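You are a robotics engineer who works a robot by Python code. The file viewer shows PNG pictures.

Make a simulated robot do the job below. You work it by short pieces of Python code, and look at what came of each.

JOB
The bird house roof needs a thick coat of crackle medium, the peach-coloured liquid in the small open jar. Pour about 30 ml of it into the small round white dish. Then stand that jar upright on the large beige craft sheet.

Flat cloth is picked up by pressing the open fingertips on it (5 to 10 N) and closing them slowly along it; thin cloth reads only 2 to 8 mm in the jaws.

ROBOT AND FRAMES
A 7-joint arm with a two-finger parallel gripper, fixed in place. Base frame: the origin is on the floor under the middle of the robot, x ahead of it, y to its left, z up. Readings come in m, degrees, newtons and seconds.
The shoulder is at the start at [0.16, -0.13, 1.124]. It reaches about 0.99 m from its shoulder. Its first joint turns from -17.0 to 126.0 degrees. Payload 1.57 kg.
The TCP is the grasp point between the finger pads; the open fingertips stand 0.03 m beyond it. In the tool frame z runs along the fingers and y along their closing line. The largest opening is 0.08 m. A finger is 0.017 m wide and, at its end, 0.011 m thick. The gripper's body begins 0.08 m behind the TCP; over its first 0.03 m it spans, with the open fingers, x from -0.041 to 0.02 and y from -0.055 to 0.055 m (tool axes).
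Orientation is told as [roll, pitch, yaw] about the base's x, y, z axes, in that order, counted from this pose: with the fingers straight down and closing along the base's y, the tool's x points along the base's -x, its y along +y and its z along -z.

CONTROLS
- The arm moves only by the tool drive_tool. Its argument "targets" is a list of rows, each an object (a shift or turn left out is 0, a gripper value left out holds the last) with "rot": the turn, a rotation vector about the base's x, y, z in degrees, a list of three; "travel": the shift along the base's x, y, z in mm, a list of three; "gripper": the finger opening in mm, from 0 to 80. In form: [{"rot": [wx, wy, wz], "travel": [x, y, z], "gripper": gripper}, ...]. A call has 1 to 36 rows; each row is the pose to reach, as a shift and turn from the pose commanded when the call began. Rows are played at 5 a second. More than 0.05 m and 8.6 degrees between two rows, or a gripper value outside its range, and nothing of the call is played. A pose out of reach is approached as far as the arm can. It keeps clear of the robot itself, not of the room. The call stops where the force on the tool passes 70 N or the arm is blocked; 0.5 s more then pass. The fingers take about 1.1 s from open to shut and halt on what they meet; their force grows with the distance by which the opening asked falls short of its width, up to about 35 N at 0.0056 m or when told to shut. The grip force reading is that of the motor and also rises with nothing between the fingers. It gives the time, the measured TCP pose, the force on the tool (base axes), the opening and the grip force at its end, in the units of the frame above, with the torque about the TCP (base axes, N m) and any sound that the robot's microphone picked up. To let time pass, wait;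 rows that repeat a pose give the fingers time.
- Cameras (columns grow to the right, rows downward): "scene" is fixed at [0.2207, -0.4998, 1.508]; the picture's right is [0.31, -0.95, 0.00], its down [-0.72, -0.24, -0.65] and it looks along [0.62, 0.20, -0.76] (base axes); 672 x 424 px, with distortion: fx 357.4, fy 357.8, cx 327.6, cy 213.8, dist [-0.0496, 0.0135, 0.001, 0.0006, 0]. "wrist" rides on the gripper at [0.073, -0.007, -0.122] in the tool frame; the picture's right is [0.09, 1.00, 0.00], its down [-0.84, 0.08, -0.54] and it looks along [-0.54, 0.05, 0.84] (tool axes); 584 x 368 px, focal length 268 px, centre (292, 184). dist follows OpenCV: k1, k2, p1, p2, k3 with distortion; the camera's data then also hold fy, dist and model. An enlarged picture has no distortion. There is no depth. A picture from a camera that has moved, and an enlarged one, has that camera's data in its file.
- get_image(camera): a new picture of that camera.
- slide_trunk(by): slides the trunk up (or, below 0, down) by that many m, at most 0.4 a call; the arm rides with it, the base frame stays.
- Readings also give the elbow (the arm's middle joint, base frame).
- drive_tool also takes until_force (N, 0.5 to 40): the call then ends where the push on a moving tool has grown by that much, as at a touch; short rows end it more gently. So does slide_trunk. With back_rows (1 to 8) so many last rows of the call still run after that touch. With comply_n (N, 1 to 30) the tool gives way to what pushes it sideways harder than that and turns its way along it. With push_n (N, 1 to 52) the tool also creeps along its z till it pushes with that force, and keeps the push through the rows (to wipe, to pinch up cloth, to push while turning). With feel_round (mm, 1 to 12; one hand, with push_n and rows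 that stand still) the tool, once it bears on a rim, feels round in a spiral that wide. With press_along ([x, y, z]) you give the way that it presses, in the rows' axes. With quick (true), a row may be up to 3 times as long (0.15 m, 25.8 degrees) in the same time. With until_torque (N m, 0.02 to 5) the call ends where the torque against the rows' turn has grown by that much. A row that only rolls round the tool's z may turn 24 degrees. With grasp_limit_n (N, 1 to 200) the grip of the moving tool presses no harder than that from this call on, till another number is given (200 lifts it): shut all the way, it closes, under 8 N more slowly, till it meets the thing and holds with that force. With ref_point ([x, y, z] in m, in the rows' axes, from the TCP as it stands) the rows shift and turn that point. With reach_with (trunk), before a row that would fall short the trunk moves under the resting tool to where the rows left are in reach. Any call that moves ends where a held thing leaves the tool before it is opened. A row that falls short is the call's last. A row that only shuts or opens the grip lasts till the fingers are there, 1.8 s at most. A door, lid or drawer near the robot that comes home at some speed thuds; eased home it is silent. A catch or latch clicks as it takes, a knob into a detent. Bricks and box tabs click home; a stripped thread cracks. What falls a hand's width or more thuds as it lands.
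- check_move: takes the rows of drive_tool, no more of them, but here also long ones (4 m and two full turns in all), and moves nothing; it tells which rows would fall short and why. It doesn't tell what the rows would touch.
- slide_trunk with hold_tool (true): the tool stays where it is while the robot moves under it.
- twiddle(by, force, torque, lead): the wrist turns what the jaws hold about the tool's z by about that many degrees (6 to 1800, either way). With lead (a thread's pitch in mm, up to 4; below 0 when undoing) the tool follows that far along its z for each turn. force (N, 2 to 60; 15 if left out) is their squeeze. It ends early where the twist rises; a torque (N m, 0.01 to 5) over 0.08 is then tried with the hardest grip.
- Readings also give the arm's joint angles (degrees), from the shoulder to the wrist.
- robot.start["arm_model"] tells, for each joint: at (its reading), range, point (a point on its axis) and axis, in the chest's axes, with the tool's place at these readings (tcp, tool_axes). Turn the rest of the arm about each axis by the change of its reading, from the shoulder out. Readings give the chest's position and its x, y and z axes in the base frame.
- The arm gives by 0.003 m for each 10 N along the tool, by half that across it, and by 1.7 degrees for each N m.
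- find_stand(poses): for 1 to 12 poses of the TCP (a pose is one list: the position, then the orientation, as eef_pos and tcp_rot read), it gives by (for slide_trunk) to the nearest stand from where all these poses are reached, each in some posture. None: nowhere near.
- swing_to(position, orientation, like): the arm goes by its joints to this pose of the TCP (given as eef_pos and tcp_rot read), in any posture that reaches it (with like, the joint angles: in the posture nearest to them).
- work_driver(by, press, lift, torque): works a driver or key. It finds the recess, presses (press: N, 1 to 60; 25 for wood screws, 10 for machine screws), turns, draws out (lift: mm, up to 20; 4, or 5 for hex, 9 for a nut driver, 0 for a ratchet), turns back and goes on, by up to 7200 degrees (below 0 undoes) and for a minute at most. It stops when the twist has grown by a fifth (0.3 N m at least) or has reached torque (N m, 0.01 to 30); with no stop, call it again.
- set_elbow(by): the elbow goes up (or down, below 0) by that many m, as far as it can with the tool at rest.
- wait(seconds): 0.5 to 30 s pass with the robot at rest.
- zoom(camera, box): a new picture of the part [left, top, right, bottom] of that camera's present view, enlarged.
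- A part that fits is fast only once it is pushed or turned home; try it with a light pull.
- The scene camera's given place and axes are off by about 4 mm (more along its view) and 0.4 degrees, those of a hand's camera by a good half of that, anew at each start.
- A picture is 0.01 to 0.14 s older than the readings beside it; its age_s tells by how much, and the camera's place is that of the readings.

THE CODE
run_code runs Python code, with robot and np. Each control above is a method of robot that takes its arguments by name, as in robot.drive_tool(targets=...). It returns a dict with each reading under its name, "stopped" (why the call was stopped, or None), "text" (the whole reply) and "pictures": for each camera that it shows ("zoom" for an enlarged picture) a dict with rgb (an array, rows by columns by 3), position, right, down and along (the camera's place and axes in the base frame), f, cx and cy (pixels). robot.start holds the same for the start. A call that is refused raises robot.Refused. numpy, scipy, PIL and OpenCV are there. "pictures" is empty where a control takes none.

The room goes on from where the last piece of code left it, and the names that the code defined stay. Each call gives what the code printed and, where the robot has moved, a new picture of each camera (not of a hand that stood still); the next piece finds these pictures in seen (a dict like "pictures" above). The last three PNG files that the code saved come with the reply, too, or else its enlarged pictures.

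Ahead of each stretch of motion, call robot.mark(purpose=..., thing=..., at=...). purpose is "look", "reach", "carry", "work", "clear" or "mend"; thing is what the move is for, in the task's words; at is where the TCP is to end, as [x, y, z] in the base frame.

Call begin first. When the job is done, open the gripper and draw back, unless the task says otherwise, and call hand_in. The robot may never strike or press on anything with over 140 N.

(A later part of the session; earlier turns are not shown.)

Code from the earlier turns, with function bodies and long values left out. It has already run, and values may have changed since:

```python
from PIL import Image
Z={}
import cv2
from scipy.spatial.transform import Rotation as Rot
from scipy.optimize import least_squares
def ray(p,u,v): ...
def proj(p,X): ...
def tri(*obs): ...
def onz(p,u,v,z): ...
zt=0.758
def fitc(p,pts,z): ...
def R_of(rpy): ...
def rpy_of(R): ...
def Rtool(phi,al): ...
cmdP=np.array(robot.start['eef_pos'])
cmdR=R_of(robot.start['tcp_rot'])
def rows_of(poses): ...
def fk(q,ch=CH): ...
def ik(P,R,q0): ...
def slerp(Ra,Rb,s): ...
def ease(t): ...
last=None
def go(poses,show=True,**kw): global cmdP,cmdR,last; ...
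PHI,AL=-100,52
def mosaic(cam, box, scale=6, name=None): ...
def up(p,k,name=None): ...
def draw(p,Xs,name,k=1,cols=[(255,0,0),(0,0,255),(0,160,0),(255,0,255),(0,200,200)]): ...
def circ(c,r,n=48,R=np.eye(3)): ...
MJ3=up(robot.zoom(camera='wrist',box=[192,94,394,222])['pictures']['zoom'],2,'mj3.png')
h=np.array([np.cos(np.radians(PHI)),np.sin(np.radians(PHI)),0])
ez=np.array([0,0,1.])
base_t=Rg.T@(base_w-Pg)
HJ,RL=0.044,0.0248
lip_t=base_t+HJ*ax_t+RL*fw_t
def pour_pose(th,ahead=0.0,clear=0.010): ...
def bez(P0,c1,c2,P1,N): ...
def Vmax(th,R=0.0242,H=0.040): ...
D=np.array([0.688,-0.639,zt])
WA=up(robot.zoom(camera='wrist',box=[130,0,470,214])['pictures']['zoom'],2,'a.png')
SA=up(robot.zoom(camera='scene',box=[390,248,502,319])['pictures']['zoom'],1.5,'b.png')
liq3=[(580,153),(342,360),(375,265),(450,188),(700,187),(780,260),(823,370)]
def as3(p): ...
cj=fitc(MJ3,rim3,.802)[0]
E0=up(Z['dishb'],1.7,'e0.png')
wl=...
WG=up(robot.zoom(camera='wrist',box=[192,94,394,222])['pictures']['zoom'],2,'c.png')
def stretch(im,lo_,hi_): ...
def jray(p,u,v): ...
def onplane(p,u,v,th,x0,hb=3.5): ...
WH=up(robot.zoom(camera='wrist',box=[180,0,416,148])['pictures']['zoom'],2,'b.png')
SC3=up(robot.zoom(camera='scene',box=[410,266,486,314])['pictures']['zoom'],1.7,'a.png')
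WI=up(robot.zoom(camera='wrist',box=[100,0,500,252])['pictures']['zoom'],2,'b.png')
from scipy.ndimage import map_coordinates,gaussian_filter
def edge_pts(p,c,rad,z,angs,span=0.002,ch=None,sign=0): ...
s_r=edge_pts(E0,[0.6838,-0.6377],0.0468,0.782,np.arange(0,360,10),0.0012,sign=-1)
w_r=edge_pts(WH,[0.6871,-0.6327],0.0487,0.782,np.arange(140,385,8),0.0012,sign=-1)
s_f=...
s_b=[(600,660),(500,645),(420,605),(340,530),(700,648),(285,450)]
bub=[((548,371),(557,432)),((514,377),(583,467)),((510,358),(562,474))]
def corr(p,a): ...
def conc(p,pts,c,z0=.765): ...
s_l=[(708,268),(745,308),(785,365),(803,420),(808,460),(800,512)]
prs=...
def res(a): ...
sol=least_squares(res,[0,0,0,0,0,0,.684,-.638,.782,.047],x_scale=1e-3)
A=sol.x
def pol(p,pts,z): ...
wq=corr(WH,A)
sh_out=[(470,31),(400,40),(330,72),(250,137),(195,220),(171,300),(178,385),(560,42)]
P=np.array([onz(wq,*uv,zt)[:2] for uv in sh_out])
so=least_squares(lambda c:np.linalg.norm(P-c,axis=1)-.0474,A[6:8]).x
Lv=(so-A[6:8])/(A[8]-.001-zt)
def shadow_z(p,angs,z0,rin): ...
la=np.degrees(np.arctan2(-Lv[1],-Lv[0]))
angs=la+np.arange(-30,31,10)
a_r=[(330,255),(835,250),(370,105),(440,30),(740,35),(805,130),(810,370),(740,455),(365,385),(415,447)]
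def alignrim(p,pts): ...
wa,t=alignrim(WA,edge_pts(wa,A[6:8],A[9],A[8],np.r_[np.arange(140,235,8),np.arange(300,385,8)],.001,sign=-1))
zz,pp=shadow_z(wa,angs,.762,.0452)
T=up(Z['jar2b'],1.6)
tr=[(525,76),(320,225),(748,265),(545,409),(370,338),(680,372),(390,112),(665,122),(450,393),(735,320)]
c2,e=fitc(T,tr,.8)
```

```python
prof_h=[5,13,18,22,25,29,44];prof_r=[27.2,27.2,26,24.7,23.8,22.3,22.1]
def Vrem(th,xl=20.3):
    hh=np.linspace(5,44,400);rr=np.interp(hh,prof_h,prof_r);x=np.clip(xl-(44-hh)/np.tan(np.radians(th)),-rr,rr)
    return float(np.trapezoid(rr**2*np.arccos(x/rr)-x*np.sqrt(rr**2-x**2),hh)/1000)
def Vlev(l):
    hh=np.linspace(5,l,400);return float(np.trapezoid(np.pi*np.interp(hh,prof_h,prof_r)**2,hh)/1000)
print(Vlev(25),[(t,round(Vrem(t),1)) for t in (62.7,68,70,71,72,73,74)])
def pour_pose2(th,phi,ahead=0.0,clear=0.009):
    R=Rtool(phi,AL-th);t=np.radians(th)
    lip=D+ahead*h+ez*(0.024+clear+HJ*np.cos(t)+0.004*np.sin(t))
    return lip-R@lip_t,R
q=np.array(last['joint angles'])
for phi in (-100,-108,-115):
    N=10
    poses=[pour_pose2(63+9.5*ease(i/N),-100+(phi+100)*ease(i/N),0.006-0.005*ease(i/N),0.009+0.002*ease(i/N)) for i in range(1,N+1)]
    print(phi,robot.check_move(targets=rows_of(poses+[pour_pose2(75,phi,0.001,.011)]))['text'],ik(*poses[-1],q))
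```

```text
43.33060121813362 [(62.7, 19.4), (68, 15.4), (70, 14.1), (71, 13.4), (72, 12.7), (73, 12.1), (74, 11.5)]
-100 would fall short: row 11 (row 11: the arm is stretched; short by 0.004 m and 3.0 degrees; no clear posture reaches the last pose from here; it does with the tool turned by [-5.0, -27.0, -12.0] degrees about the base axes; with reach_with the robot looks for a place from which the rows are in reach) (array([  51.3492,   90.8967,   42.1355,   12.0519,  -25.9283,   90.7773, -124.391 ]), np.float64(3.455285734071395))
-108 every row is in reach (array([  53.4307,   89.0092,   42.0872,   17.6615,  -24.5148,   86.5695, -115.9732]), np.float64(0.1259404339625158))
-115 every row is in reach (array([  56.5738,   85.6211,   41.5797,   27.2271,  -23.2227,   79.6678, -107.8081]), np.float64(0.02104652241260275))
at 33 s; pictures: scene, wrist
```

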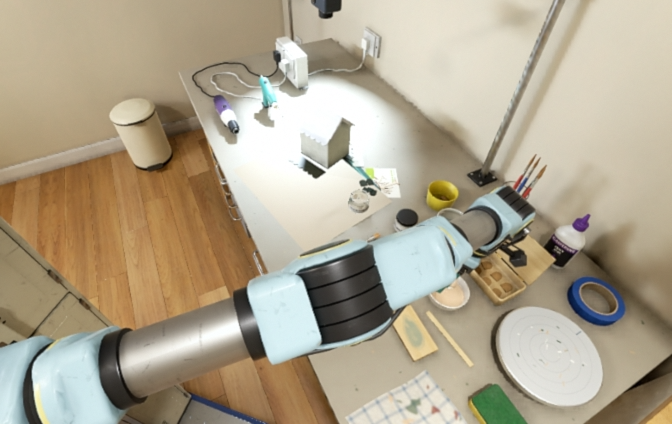

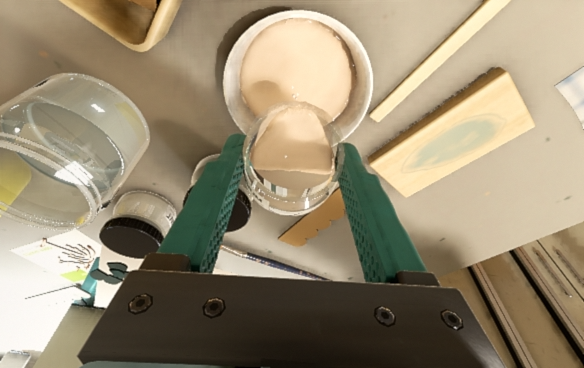

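```python
N=9;PH2=-114
poses=[pour_pose2(63+9*ease(i/N),-100+(PH2+100)*ease(i/N),0.006-0.003*ease(i/N),0.009+0.003*ease(i/N)) for i in range(1,N+1)]
robot.mark(purpose='work',thing='pour crackle medium into the small round white dish',at=[float(v) for v in poses[-1][0]])
r=go(poses)
r=robot.wait(seconds=5);print(r['text'])
WJ=up(robot.zoom(camera='wrist',box=[180,0,416,148])['pictures']['zoom'],2,'b.png')
WK=up(robot.zoom(camera='wrist',box=[192,94,394,222])['pictures']['zoom'],2,'c.png')
SC4=up(robot.zoom(camera='scene',box=[410,266,486,314])['pictures']['zoom'],1.7,'a.png')
```

```text
time: 35.3
eef_pos: [0.696, -0.6221, 0.846]
tcp_rot: [0.0, -20.0, 66.0]
contact_force: [0.0, 0.7, -0.1]
wrist_torque: [0.0, 0.0, 0.04]
opening: 0.0544
grasp_force: 19.4
joint angles: [56.3, 85.6, 40.9, 26.5, -23.0, 80.3, -109.0]
elbow: [0.4052, -0.4537, 1.1244]
joints allow a turn about the tool's z of: [290.0, -60.0]
trunk travel left (down, up): [-0.699, 0.091]
chest position: [0.1603, -0.0008, 1.1246]
chest axes: [[1.0, 0.0, -0.0006], [0.0, 1.0, 0.0006], [0.0006, -0.0006, 1.0]]
err mm [-0.8672 -1.2316  0.7762] deg [-0. -0.  0.]
time: 40.4
eef_pos: [0.6959, -0.6222, 0.8461]
tcp_rot: [0.0, -20.0, 66.0]
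contact_force: [0.0, 0.4, -0.5]
mean force: [0.03, 0.07, -0.29]
wrist_torque: [0.02, -0.01, 0.03]
opening: 0.0544
grasp_force: 18.6
joint angles: [56.3, 85.6, 40.9, 26.5, -23.0, 80.3, -109.0]
elbow: [0.4052, -0.4537, 1.1244]
trunk travel left (down, up): [-0.699, 0.091]
chest position: [0.1603, -0.0008, 1.1246]
chest axes: [[1.0, 0.0, -0.0006], [0.0, 1.0, 0.0006], [0.0006, -0.0006, 1.0]]
at 40 s; pictures: scene, wrist, b.png, c.png, a.png
```

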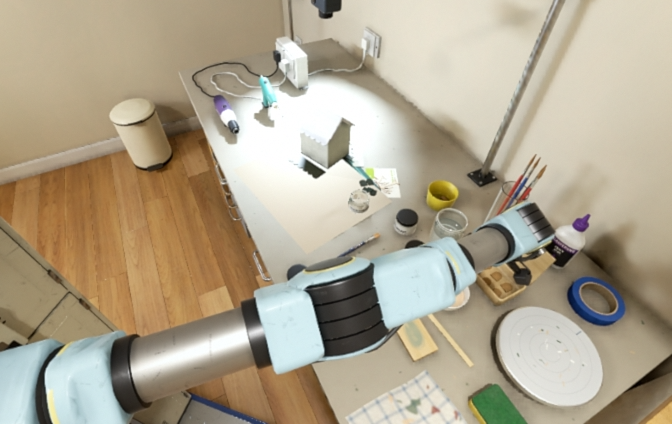

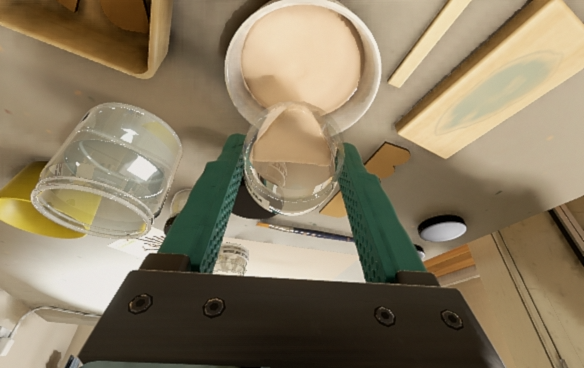

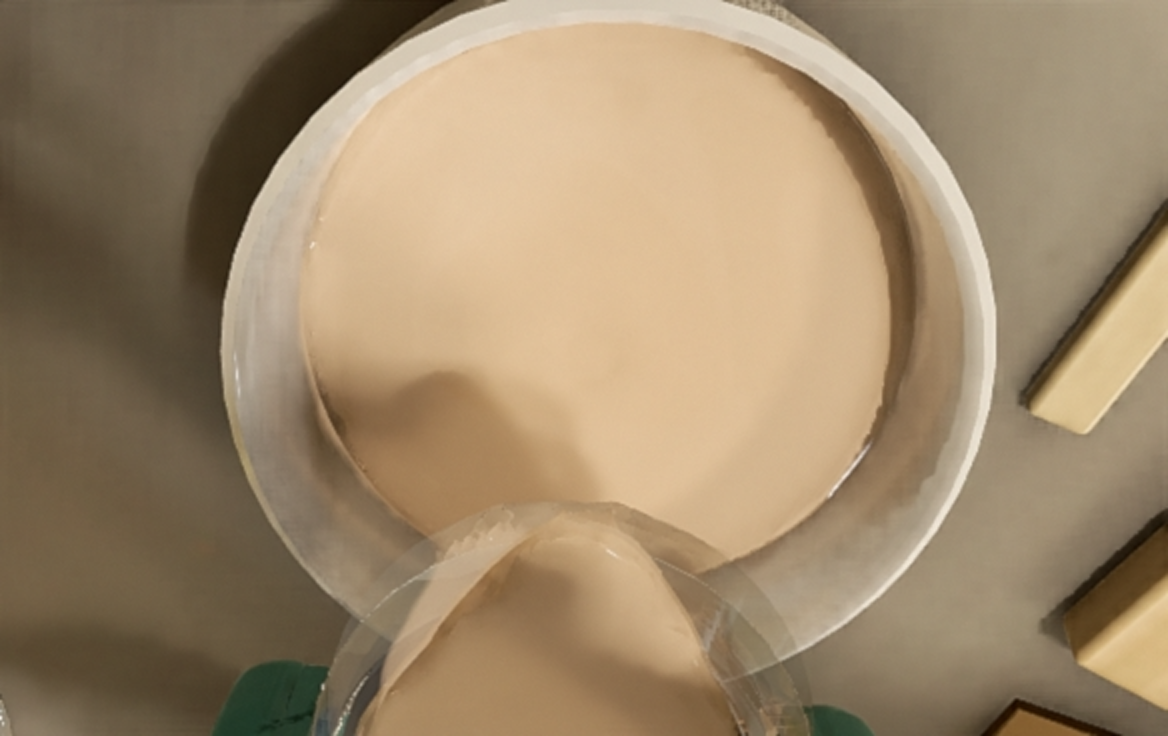

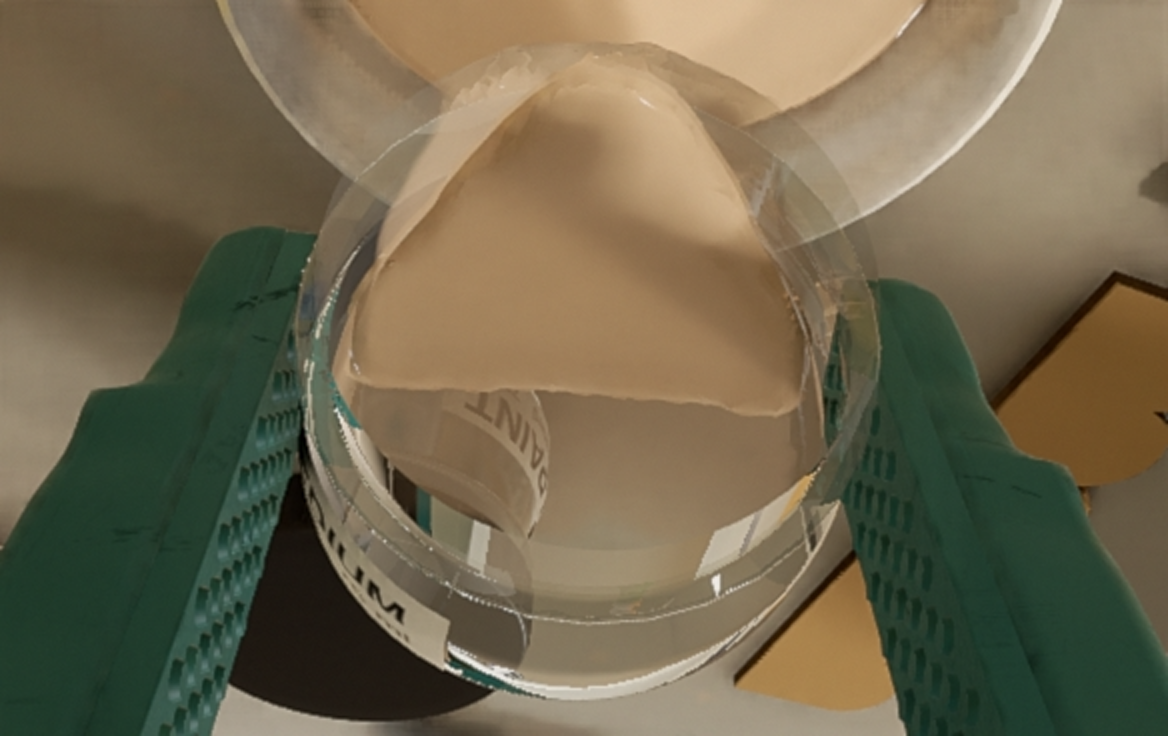

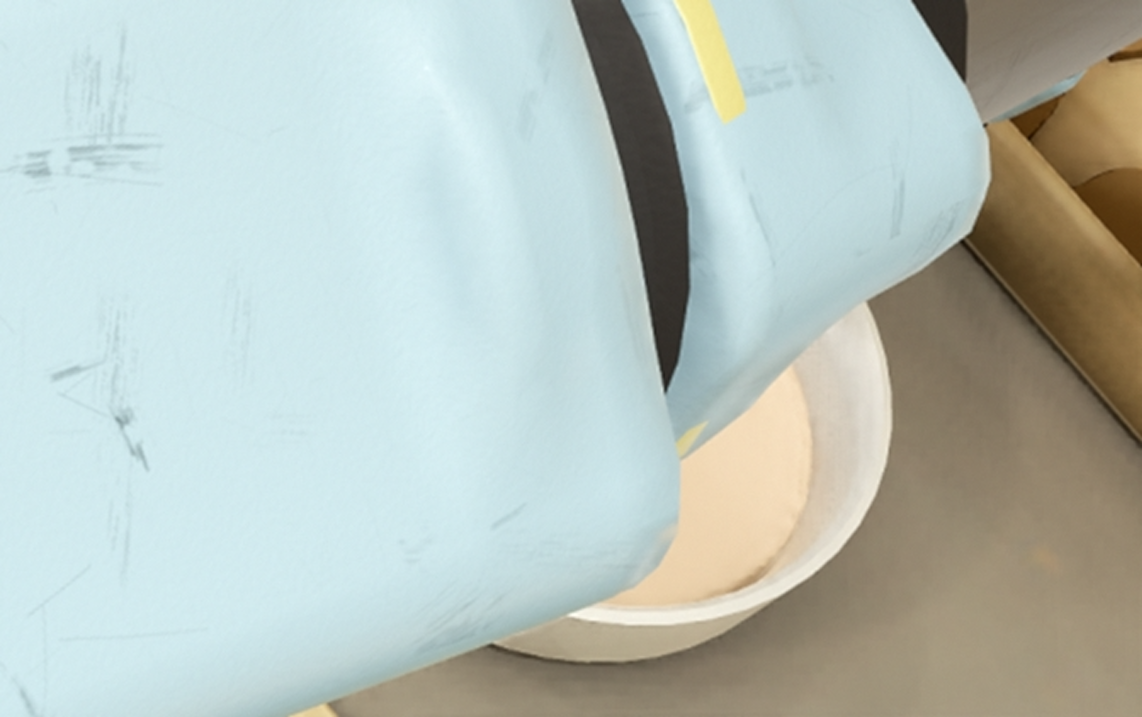

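```python
for p,uv,th in((WG,(580,445),62.7),(WK,(580,395),72)):
    o,d=jray(p,*uv);x0=(o+d*(5-o[2])/d[2])[0];xl=x0+39/np.tan(np.radians(th));print(th,'x0',x0,'xl',xl,'left',Vrem(th,xl))
wj,t=alignrim(WJ,[(222,350),(996,340),(280,160),(380,55),(860,68),(950,180),(960,510),(870,603),(260,505),(330,592)])
wj,t=alignrim(WJ,edge_pts(wj,A[6:8],A[9],A[8],np.r_[np.arange(115,200,6),np.arange(295,385,6)],.001,sign=-1));print(t)
zz,pp=shadow_z(wj,angs,.766,.0452);print('liquid',zz,pp.round(0).tolist())
print('edge',conc(wj,[(303,300),(320,200),(318,400),(360,475),(420,530),(740,560),(820,510),(885,420),(913,300),(895,190)],A[6:8]))
WL=up(robot.zoom(camera='wrist',box=[180,0,416,148])['pictures']['zoom'],2,'b.png')
WM=up(robot.zoom(camera='wrist',box=[192,94,394,222])['pictures']['zoom'],2,'c.png')
```

```text
62.7 x0 0.1524898740100582 xl 20.281890888939458 left 19.474920172019107
72 x0 6.2513205620456915 xl 18.923188715129044 left 14.831532138224858
[-0.0008  0.0009 -0.0001]
liquid [0.7658 0.7657 0.7654 0.7649 0.7644 0.7638 0.7585] [[884.0, 371.0], [890.0, 315.0], [883.0, 257.0], [865.0, 199.0], [835.0, 144.0], [794.0, 93.0], [738.0, 55.0]]
edge (array([0.7682, 0.0397]), np.float64(0.5984813429362814))
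at 40 s; pictures: b.png, c.png
```

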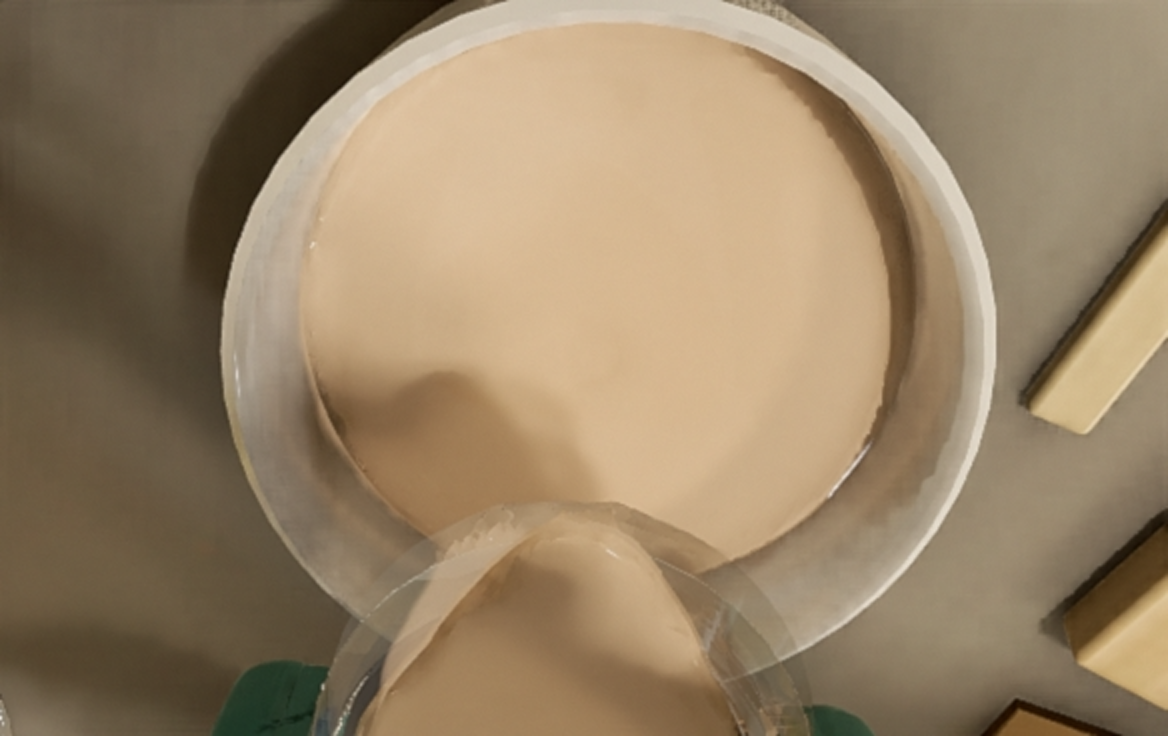

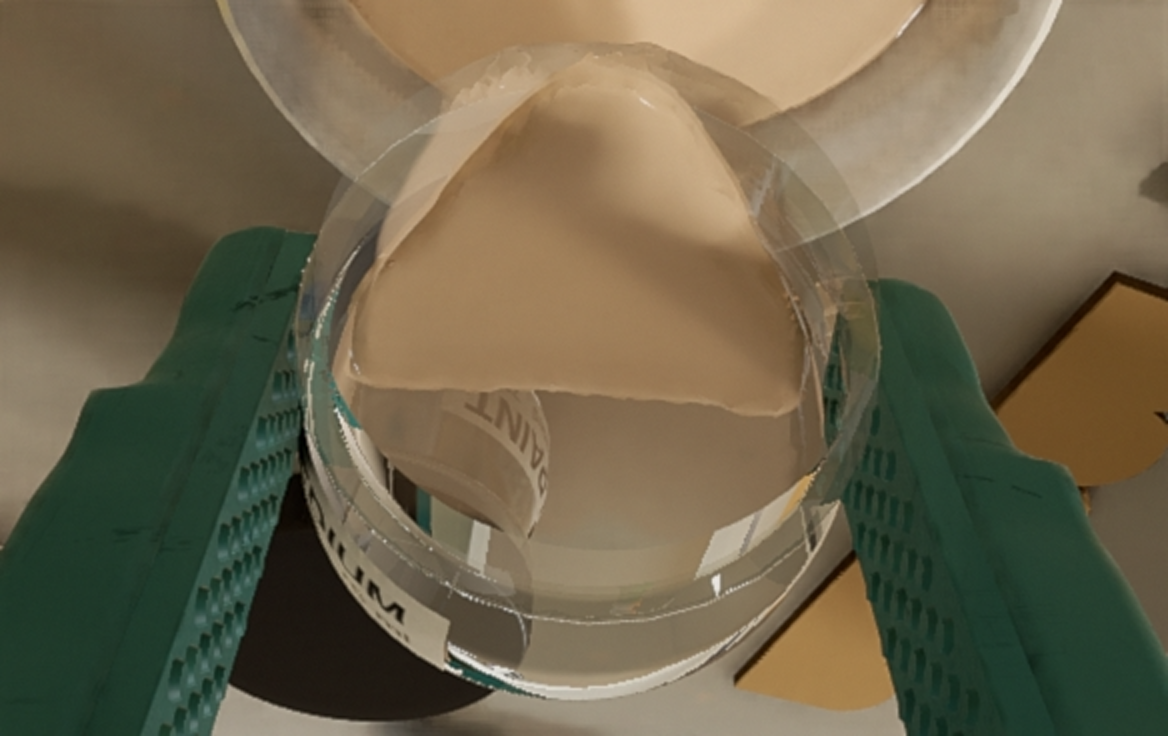

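```python
N=16
poses=[pour_pose2(72*(1-ease(i/N)),PH2+(-95-PH2)*ease(i/N),0.003,0.012+0.016*ease(i/N)) for i in range(1,N+1)]
print(robot.check_move(targets=rows_of(poses))['text'])
robot.mark(purpose='work',thing='small open jar, tipped back upright over the dish',at=[float(v) for v in poses[-1][0]])
r=go(poses)
WN=up(robot.zoom(camera='wrist',box=[192,94,394,222])['pictures']['zoom'],2,'c.png')
SC5=up(robot.zoom(camera='scene',box=[410,266,486,314])['pictures']['zoom'],1.7,'a.png')
```

```text
every row is in reach
time: 43.9
eef_pos: [0.6899, -0.6024, 0.8448]
tcp_rot: [0.1, 52.0, 85.2]
contact_force: [-0.3, -0.2, 1.1]
wrist_torque: [-0.02, 0.0, -0.01]
opening: 0.0544
grasp_force: 19.5
joint angles: [26.3, 65.9, -3.6, 79.3, -79.8, 44.5, -46.5]
elbow: [0.5045, -0.2994, 1.2522]
joints allow a turn about the tool's z of: [310.0, -120.0]
trunk travel left (down, up): [-0.699, 0.091]
chest position: [0.1604, -0.0004, 1.1243]
chest axes: [[1.0, 0.0, -0.0007], [0.0, 1.0, 0.0003], [0.0007, -0.0003, 1.0]]
err mm [-1.0043  0.404   2.3   ] deg [0.0053 0.0613 0.1212]
at 45 s; pictures: scene, wrist, c.png, a.png
```

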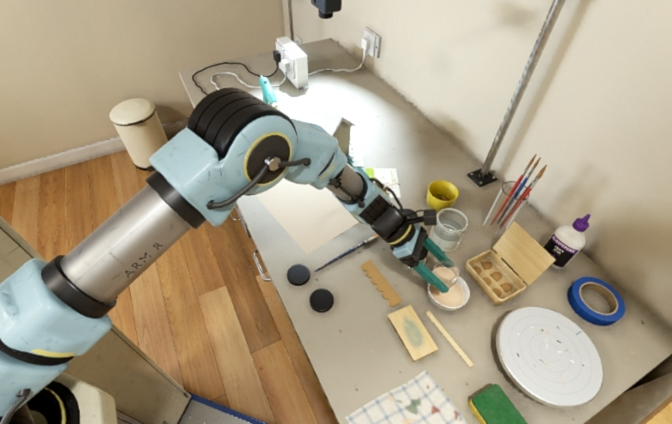

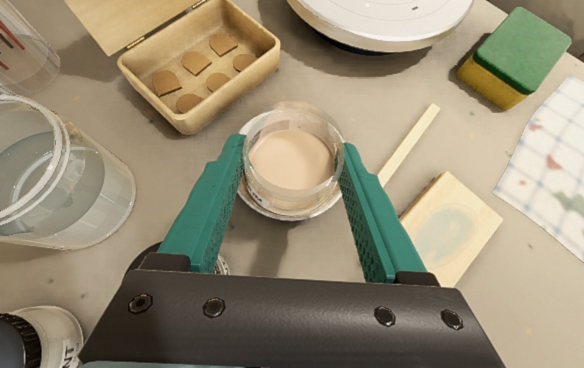

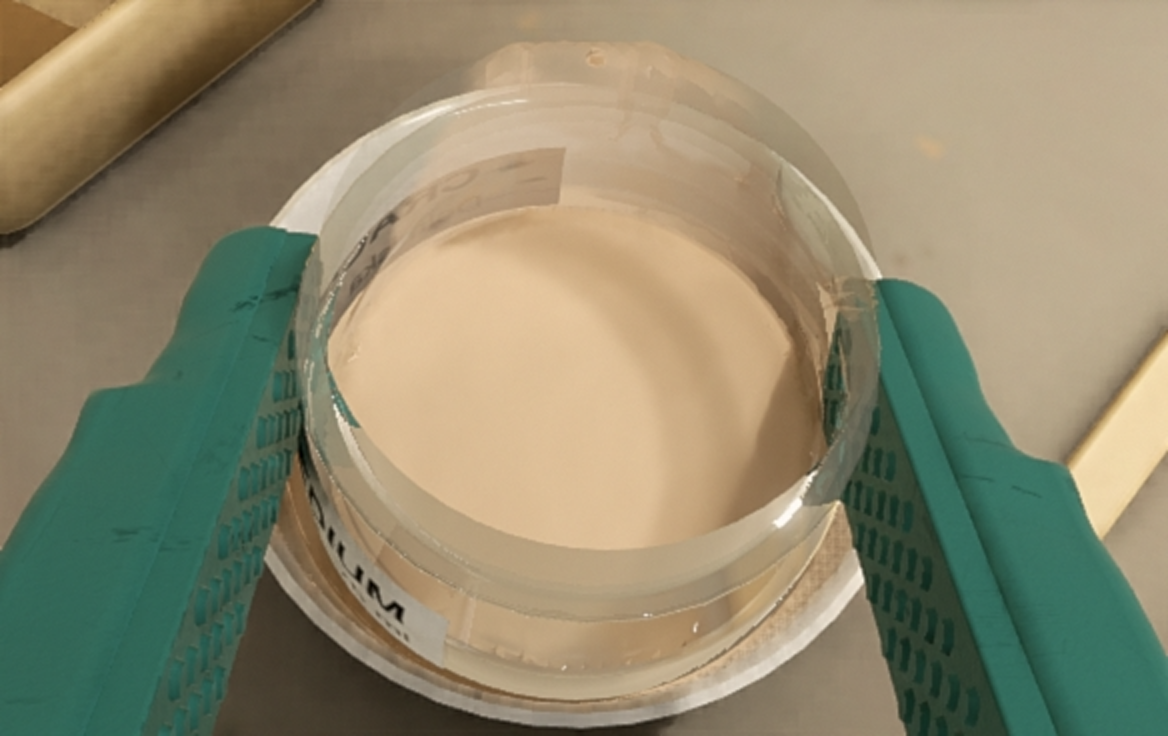

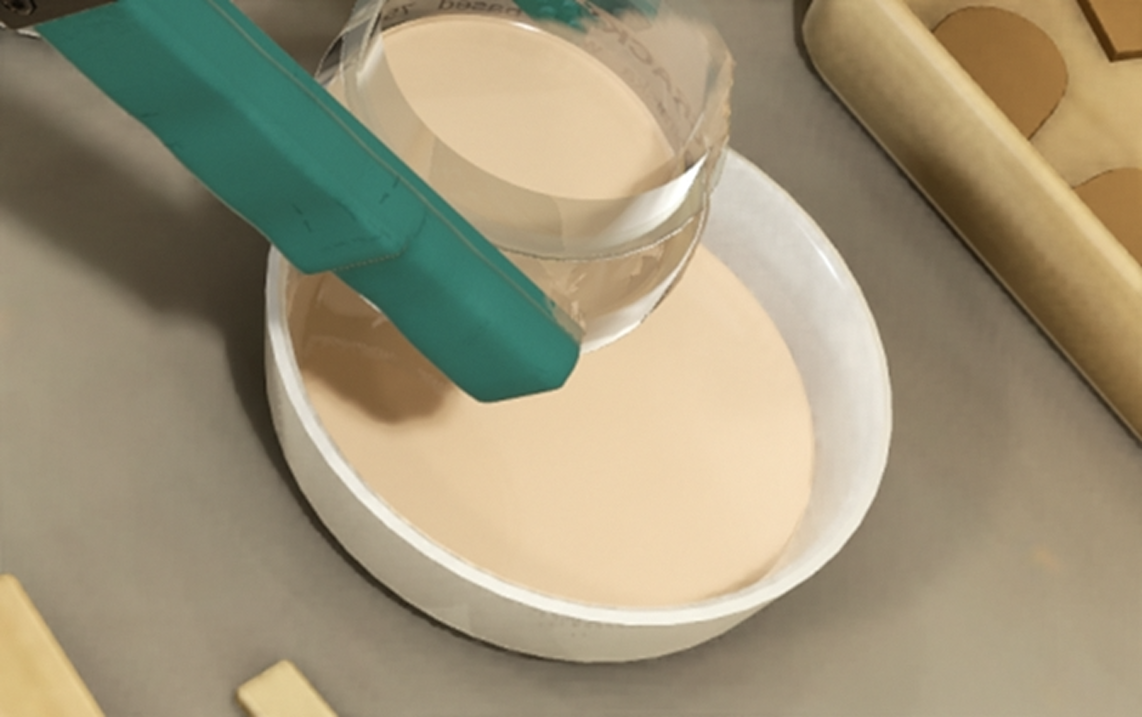

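```python
import time
SC6=up(robot.zoom(camera='scene',box=[410,266,486,314])['pictures']['zoom'],1.7)
rb=lambda im:im[...,0]-im[...,2]
pl=edge_pts(SC6,A[6:8],.040,.766,np.arange(-100,-24,8),.004,ch=rb,sign=-1);print(pl.round(0).tolist())
for z in (.765,.766,.767,.768,.769): print(z,pol(SC6,pl,z))
print(conc(SC6,pl,A[6:8]), 'floor same arc',conc(E0,s_f[6:11],A[6:8]))
WO=up(robot.zoom(camera='wrist',box=[192,94,394,222])['pictures']['zoom'],2,'b.png')
print('jar level',conc(as3(WN),[(560,206),(480,217),(400,262),(345,335),(330,370),(660,226),(740,275),(790,335),(815,410)],cj[:2],.77),'start',conc(MJ3,liq3,cj[:2],.78))
SJ=up(robot.zoom(camera='scene',box=[412,254,476,295])['pictures']['zoom'],1.7,'c.png')
draw(SC6,[circ([*A[6:8],.762],.0393),circ([*A[6:8],.768],.0405)],'a.png')
```

```text
[[804.0, 514.0], [812.0, 483.0], [814.0, 451.0], [812.0, 418.0], [804.0, 385.0], [790.0, 352.0], [772.0, 321.0], [750.0, 291.0], [723.0, 263.0], [692.0, 239.0]]
0.765 [(-99, 40.8), (-91, 41.1), (-83, 41.2), (-75, 41.6), (-67, 41.8), (-59, 42.0), (-51, 42.0), (-43, 42.3), (-35, 42.2), (-27, 42.1)]
0.766 [(-99, 40.6), (-91, 40.8), (-83, 40.9), (-75, 41.2), (-67, 41.3), (-60, 41.4), (-52, 41.4), (-44, 41.6), (-36, 41.5), (-28, 41.4)]
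0.767 [(-100, 40.5), (-92, 40.6), (-84, 40.6), (-76, 40.9), (-68, 40.9), (-60, 40.9), (-52, 40.9), (-44, 41.0), (-36, 40.9), (-28, 40.7)]
0.768 [(-101, 40.4), (-93, 40.4), (-85, 40.3), (-77, 40.5), (-69, 40.4), (-61, 40.4), (-53, 40.3), (-44, 40.4), (-36, 40.2), (-28, 40.0)]
0.769 [(-102, 40.3), (-94, 40.2), (-86, 40.1), (-78, 40.1), (-70, 40.0), (-61, 39.9), (-53, 39.7), (-45, 39.7), (-36, 39.5), (-28, 39.4)]
(array([0.7676, 0.0405]), np.float64(0.19105733372965644)) floor same arc (array([0.7613, 0.04  ]), np.float64(0.37203324614183686))
jar level (array([0.769, 0.027]), np.float64(0.3034870409134166)) start (array([0.7851, 0.0236]), np.float64(0.37935788187739783))
at 45 s; pictures: b.png, c.png, a.png
```

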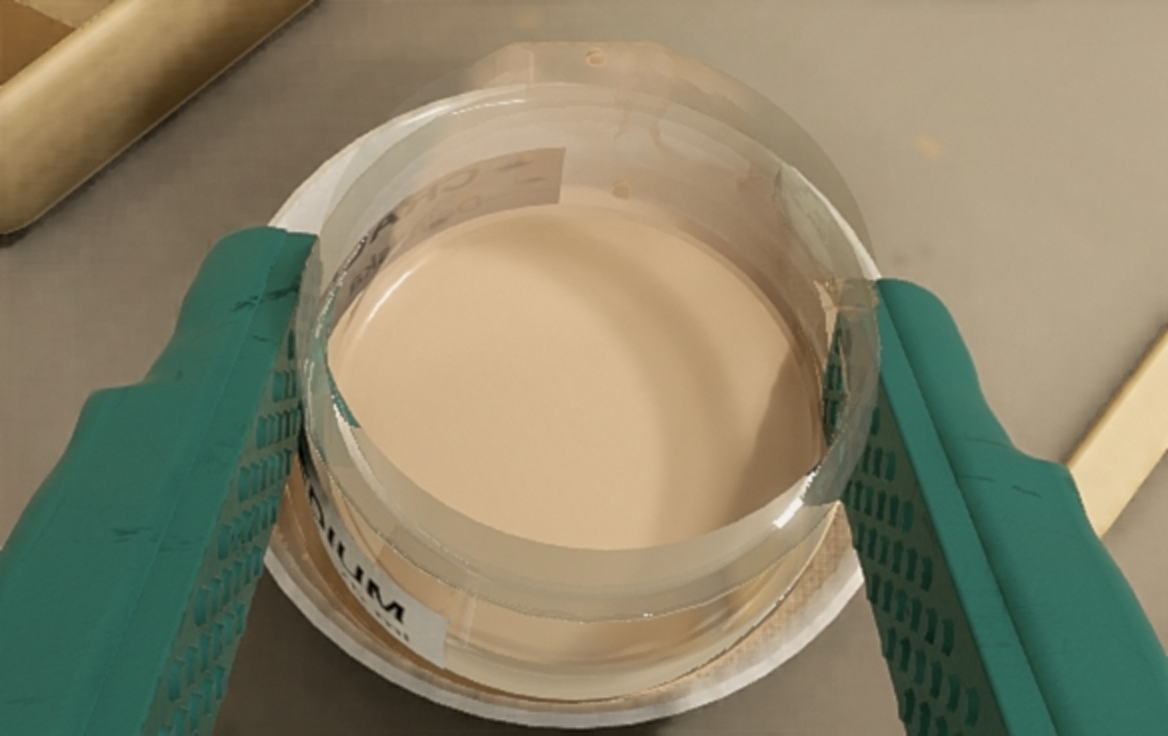

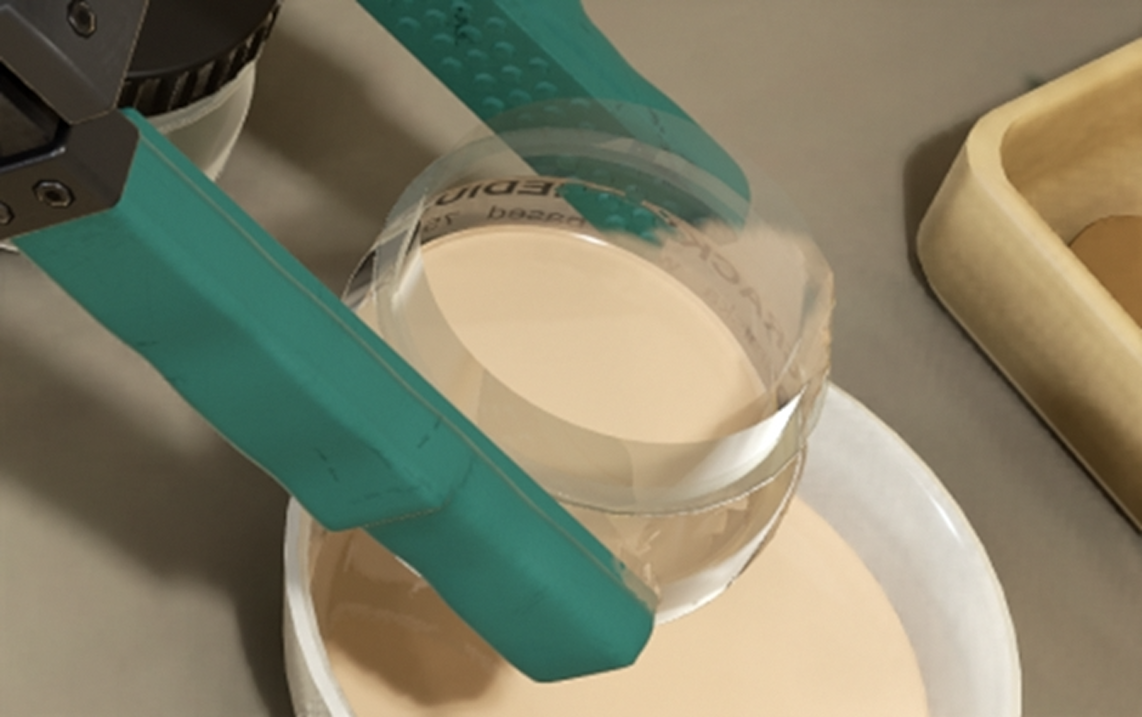

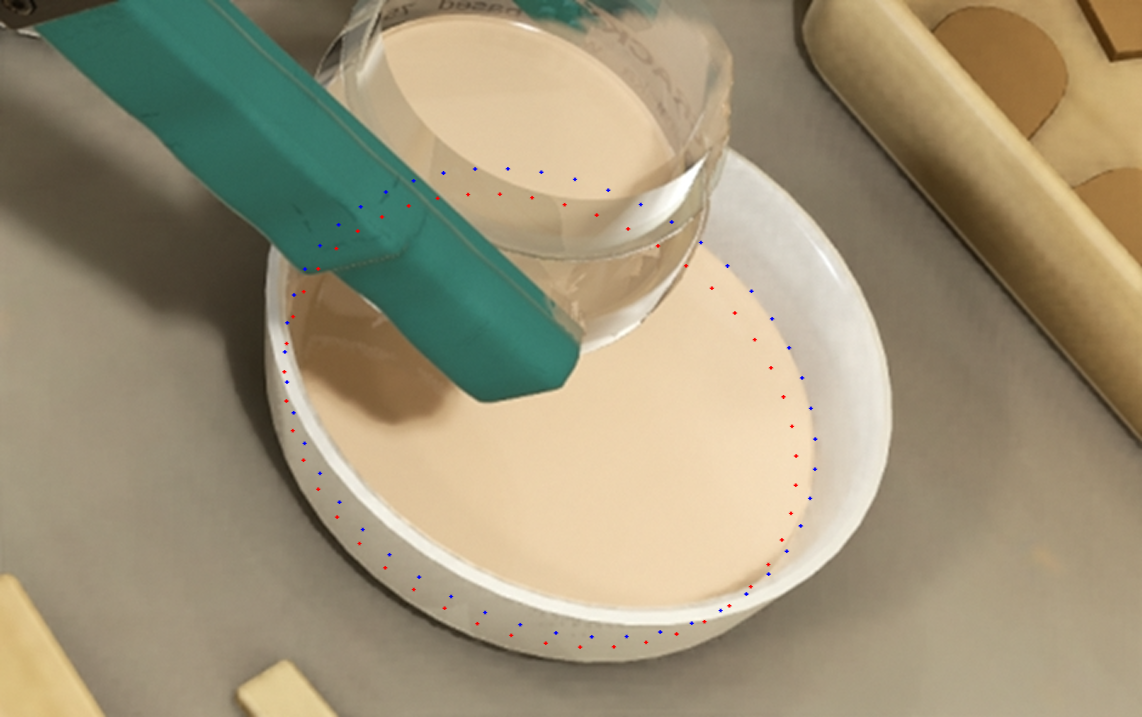

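```python
PL=np.array([0.838,-0.248,zt]);Rp=Rtool(-75,AL)
Pp=PL-Rp@base_t
P1=Pp+[0,0,0.008];P0=cmdP.copy();R0=cmdR.copy()
B,u=bez(P0,P0+[0,0.015,0.075],P1+[-0.01,-0.03,0.11],P1,20)
poses=[(b,slerp(R0,Rp,min(1,s/0.9))) for b,s in zip(B,u)]
print(np.array([p+R@base_t for p,R in poses]).round(3))
print(robot.check_move(targets=rows_of(poses))['text'])
robot.mark(purpose='carry',thing='small open jar, to the large beige craft sheet',at=[float(v) for v in Pp])
r=go(poses)
WP=up(robot.zoom(camera='wrist',box=[192,94,394,222])['pictures']['zoom'],2,'b.png')
```

```text
[[ 0.69  -0.617  0.813]
 [ 0.691 -0.613  0.82 ]
 [ 0.694 -0.605  0.83 ]
 [ 0.699 -0.59   0.839]
 [ 0.707 -0.57   0.847]
 [ 0.716 -0.546  0.853]
 [ 0.727 -0.519  0.857]
 [ 0.739 -0.489  0.859]
 [ 0.752 -0.458  0.858]
 [ 0.765 -0.426  0.856]
 [ 0.779 -0.394  0.852]
 [ 0.791 -0.363  0.845]
 [ 0.803 -0.334  0.837]
 [ 0.814 -0.308  0.826]
 [ 0.823 -0.287  0.814]
 [ 0.83  -0.27   0.801]
 [ 0.834 -0.258  0.787]
 [ 0.837 -0.252  0.776]
 [ 0.838 -0.249  0.769]
 [ 0.838 -0.248  0.766]]
every row is in reach
time: 49.4
eef_pos: [0.8334, -0.235, 0.7985]
tcp_rot: [0.3, 51.9, 105.4]
contact_force: [0.4, 0.1, 0.0]
wrist_torque: [0.03, -0.02, 0.02]
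opening: 0.0544
grasp_force: 19.3
joint angles: [-2.9, 72.2, 5.2, 73.3, -76.9, 57.9, -42.6]
elbow: [0.5533, -0.1057, 1.2109]
joints allow a turn about the tool's z of: [220.0, -130.0]
trunk travel left (down, up): [-0.699, 0.091]
chest position: [0.161, 0.0013, 1.1222]
chest axes: [[1.0, 0.0, -0.0007], [0.0, 1.0, -0.0002], [0.0007, 0.0002, 1.0]]
err mm [-0.8471 -1.0059  0.    ] deg [0.048  0.2047 0.1638]
at 50 s; pictures: scene, wrist, b.png
```

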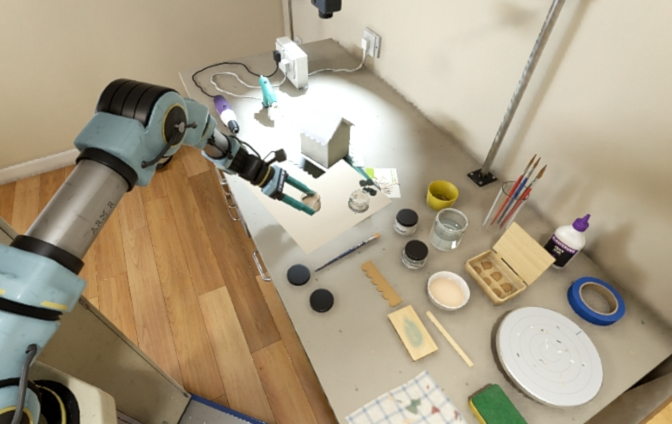

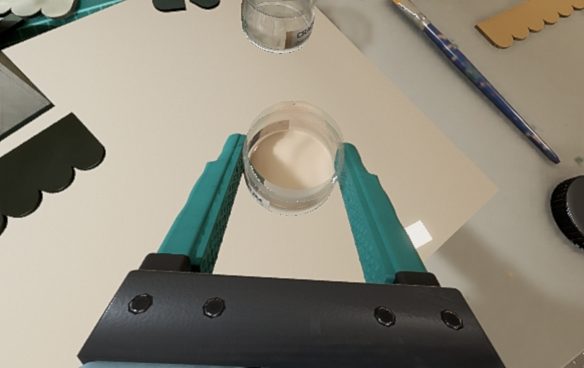

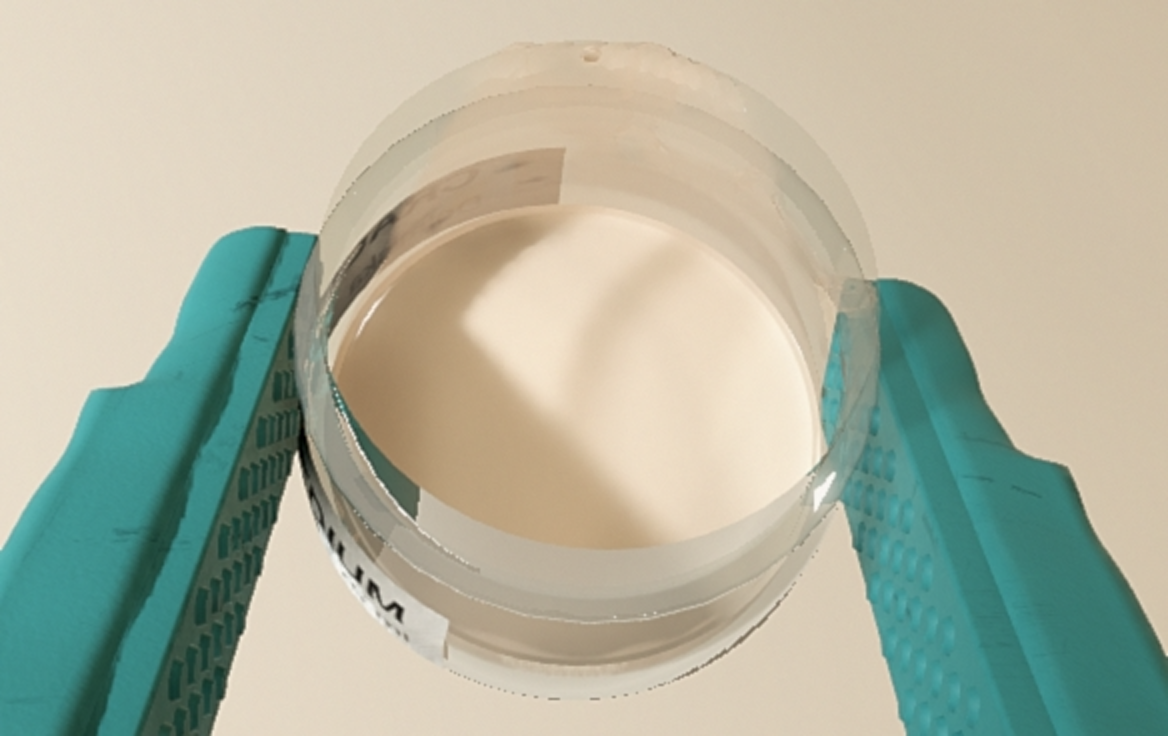

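```python
P0=cmdP.copy()
robot.mark(purpose='carry',thing='small open jar, onto the large beige craft sheet',at=[float(v) for v in Pp])
r=go([(P0-ez*d/1000,Rp) for d in (2,4,5.5,7,8,9,10,11,12)],until_force=2.5)
```

```text
STOPPED stopped in row 6: the force on the tool changed by as much as was asked; the commanded pose now lies on the row's line, as far along as the tool got
time: 51.8
eef_pos: [0.8347, -0.2338, 0.7917]
tcp_rot: [0.3, 51.9, 105.4]
contact_force: [0.3, -0.1, 0.2]
wrist_torque: [-0.01, 0.01, -0.02]
opening: 0.0544
grasp_force: 19.1
joint angles: [-3.1, 73.1, 5.1, 72.6, -76.9, 57.7, -42.4]
elbow: [0.5562, -0.1029, 1.205]
joints allow a turn about the tool's z of: [220.0, -130.0]
trunk travel left (down, up): [-0.698, 0.092]
chest position: [0.161, 0.0013, 1.1222]
chest axes: [[1.0, 0.0, -0.0007], [0.0, 1.0, -0.0002], [0.0007, 0.0002, 1.0]]
stopped in row 6: the force on the tool changed by as much as was asked; the commanded pose now lies on the row's line, as far along as the tool got
err mm [0. 0. 0.] deg [0. 0. 0.]
at 52 s; pictures: scene, wrist
```

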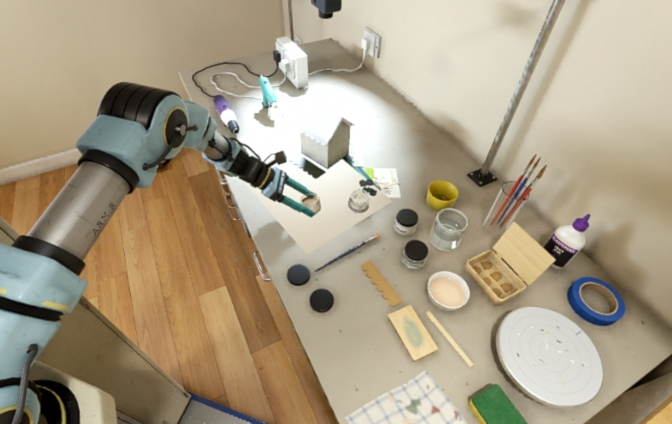

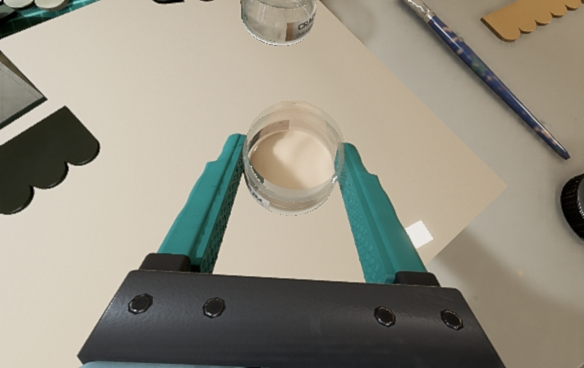

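```python
P0=cmdP.copy();R0=cmdR.copy();P1=P0-0.13*R0[:,2]+[-0.03,0,0.06]
B,u=bez(P0,P0-0.07*R0[:,2],P0-0.11*R0[:,2]+[-0.005,0,0.02],P1,10)
poses=[(P0,R0,66),(P0,R0,80)]+[(b,R0,80) for b in B]
print(robot.check_move(targets=rows_of(poses))['text'])
robot.mark(purpose='clear',thing='small open jar on the craft sheet',at=[float(v) for v in P1])
r=go(poses)
F1=up(robot.zoom(camera='scene',box=[250,160,400,255])['pictures']['zoom'],1.5,'a.png')
F2=up(robot.zoom(camera='scene',box=[410,266,486,314])['pictures']['zoom'],1.7,'b.png')
F3=up(robot.zoom(camera='scene',box=[280,190,540,355])['pictures']['zoom'],1.7,'c.png')
pl=edge_pts(F2,A[6:8],.0405,.7676,np.arange(-100,70,8),.003,ch=rb,sign=-1);print('dish level',conc(F2,pl,A[6:8]),'floor',conc(E0,s_f,A[6:8]))
```

```text
every row is in reach
time: 55.3
eef_pos: [0.778, -0.1355, 0.9325]
tcp_rot: [0.4, 52.0, 105.5]
contact_force: [0.6, 0.1, -0.1]
wrist_torque: [0.02, 0.02, 0.01]
opening: 0.0799
grasp_force: 0.0
joint angles: [-4.5, 54.8, 17.5, 89.2, -75.2, 71.1, -40.1]
elbow: [0.5083, -0.0894, 1.3241]
joints allow a turn about the tool's z of: [210.0, -130.0]
trunk travel left (down, up): [-0.698, 0.092]
chest position: [0.1609, 0.0014, 1.122]
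chest axes: [[1.0, 0.0, -0.0007], [0.0, 1.0, -0.0003], [0.0007, 0.0003, 1.0]]
err mm [-0.1898 -0.5079  0.5864] deg [-0.1128  0.0328  0.0213]
dish level (array([0.7673, 0.0405]), np.float64(0.8045129037994245)) floor (array([0.7622, 0.0391]), np.float64(1.0334888115088732))
at 55 s; pictures: scene, wrist, a.png, b.png, c.png
```

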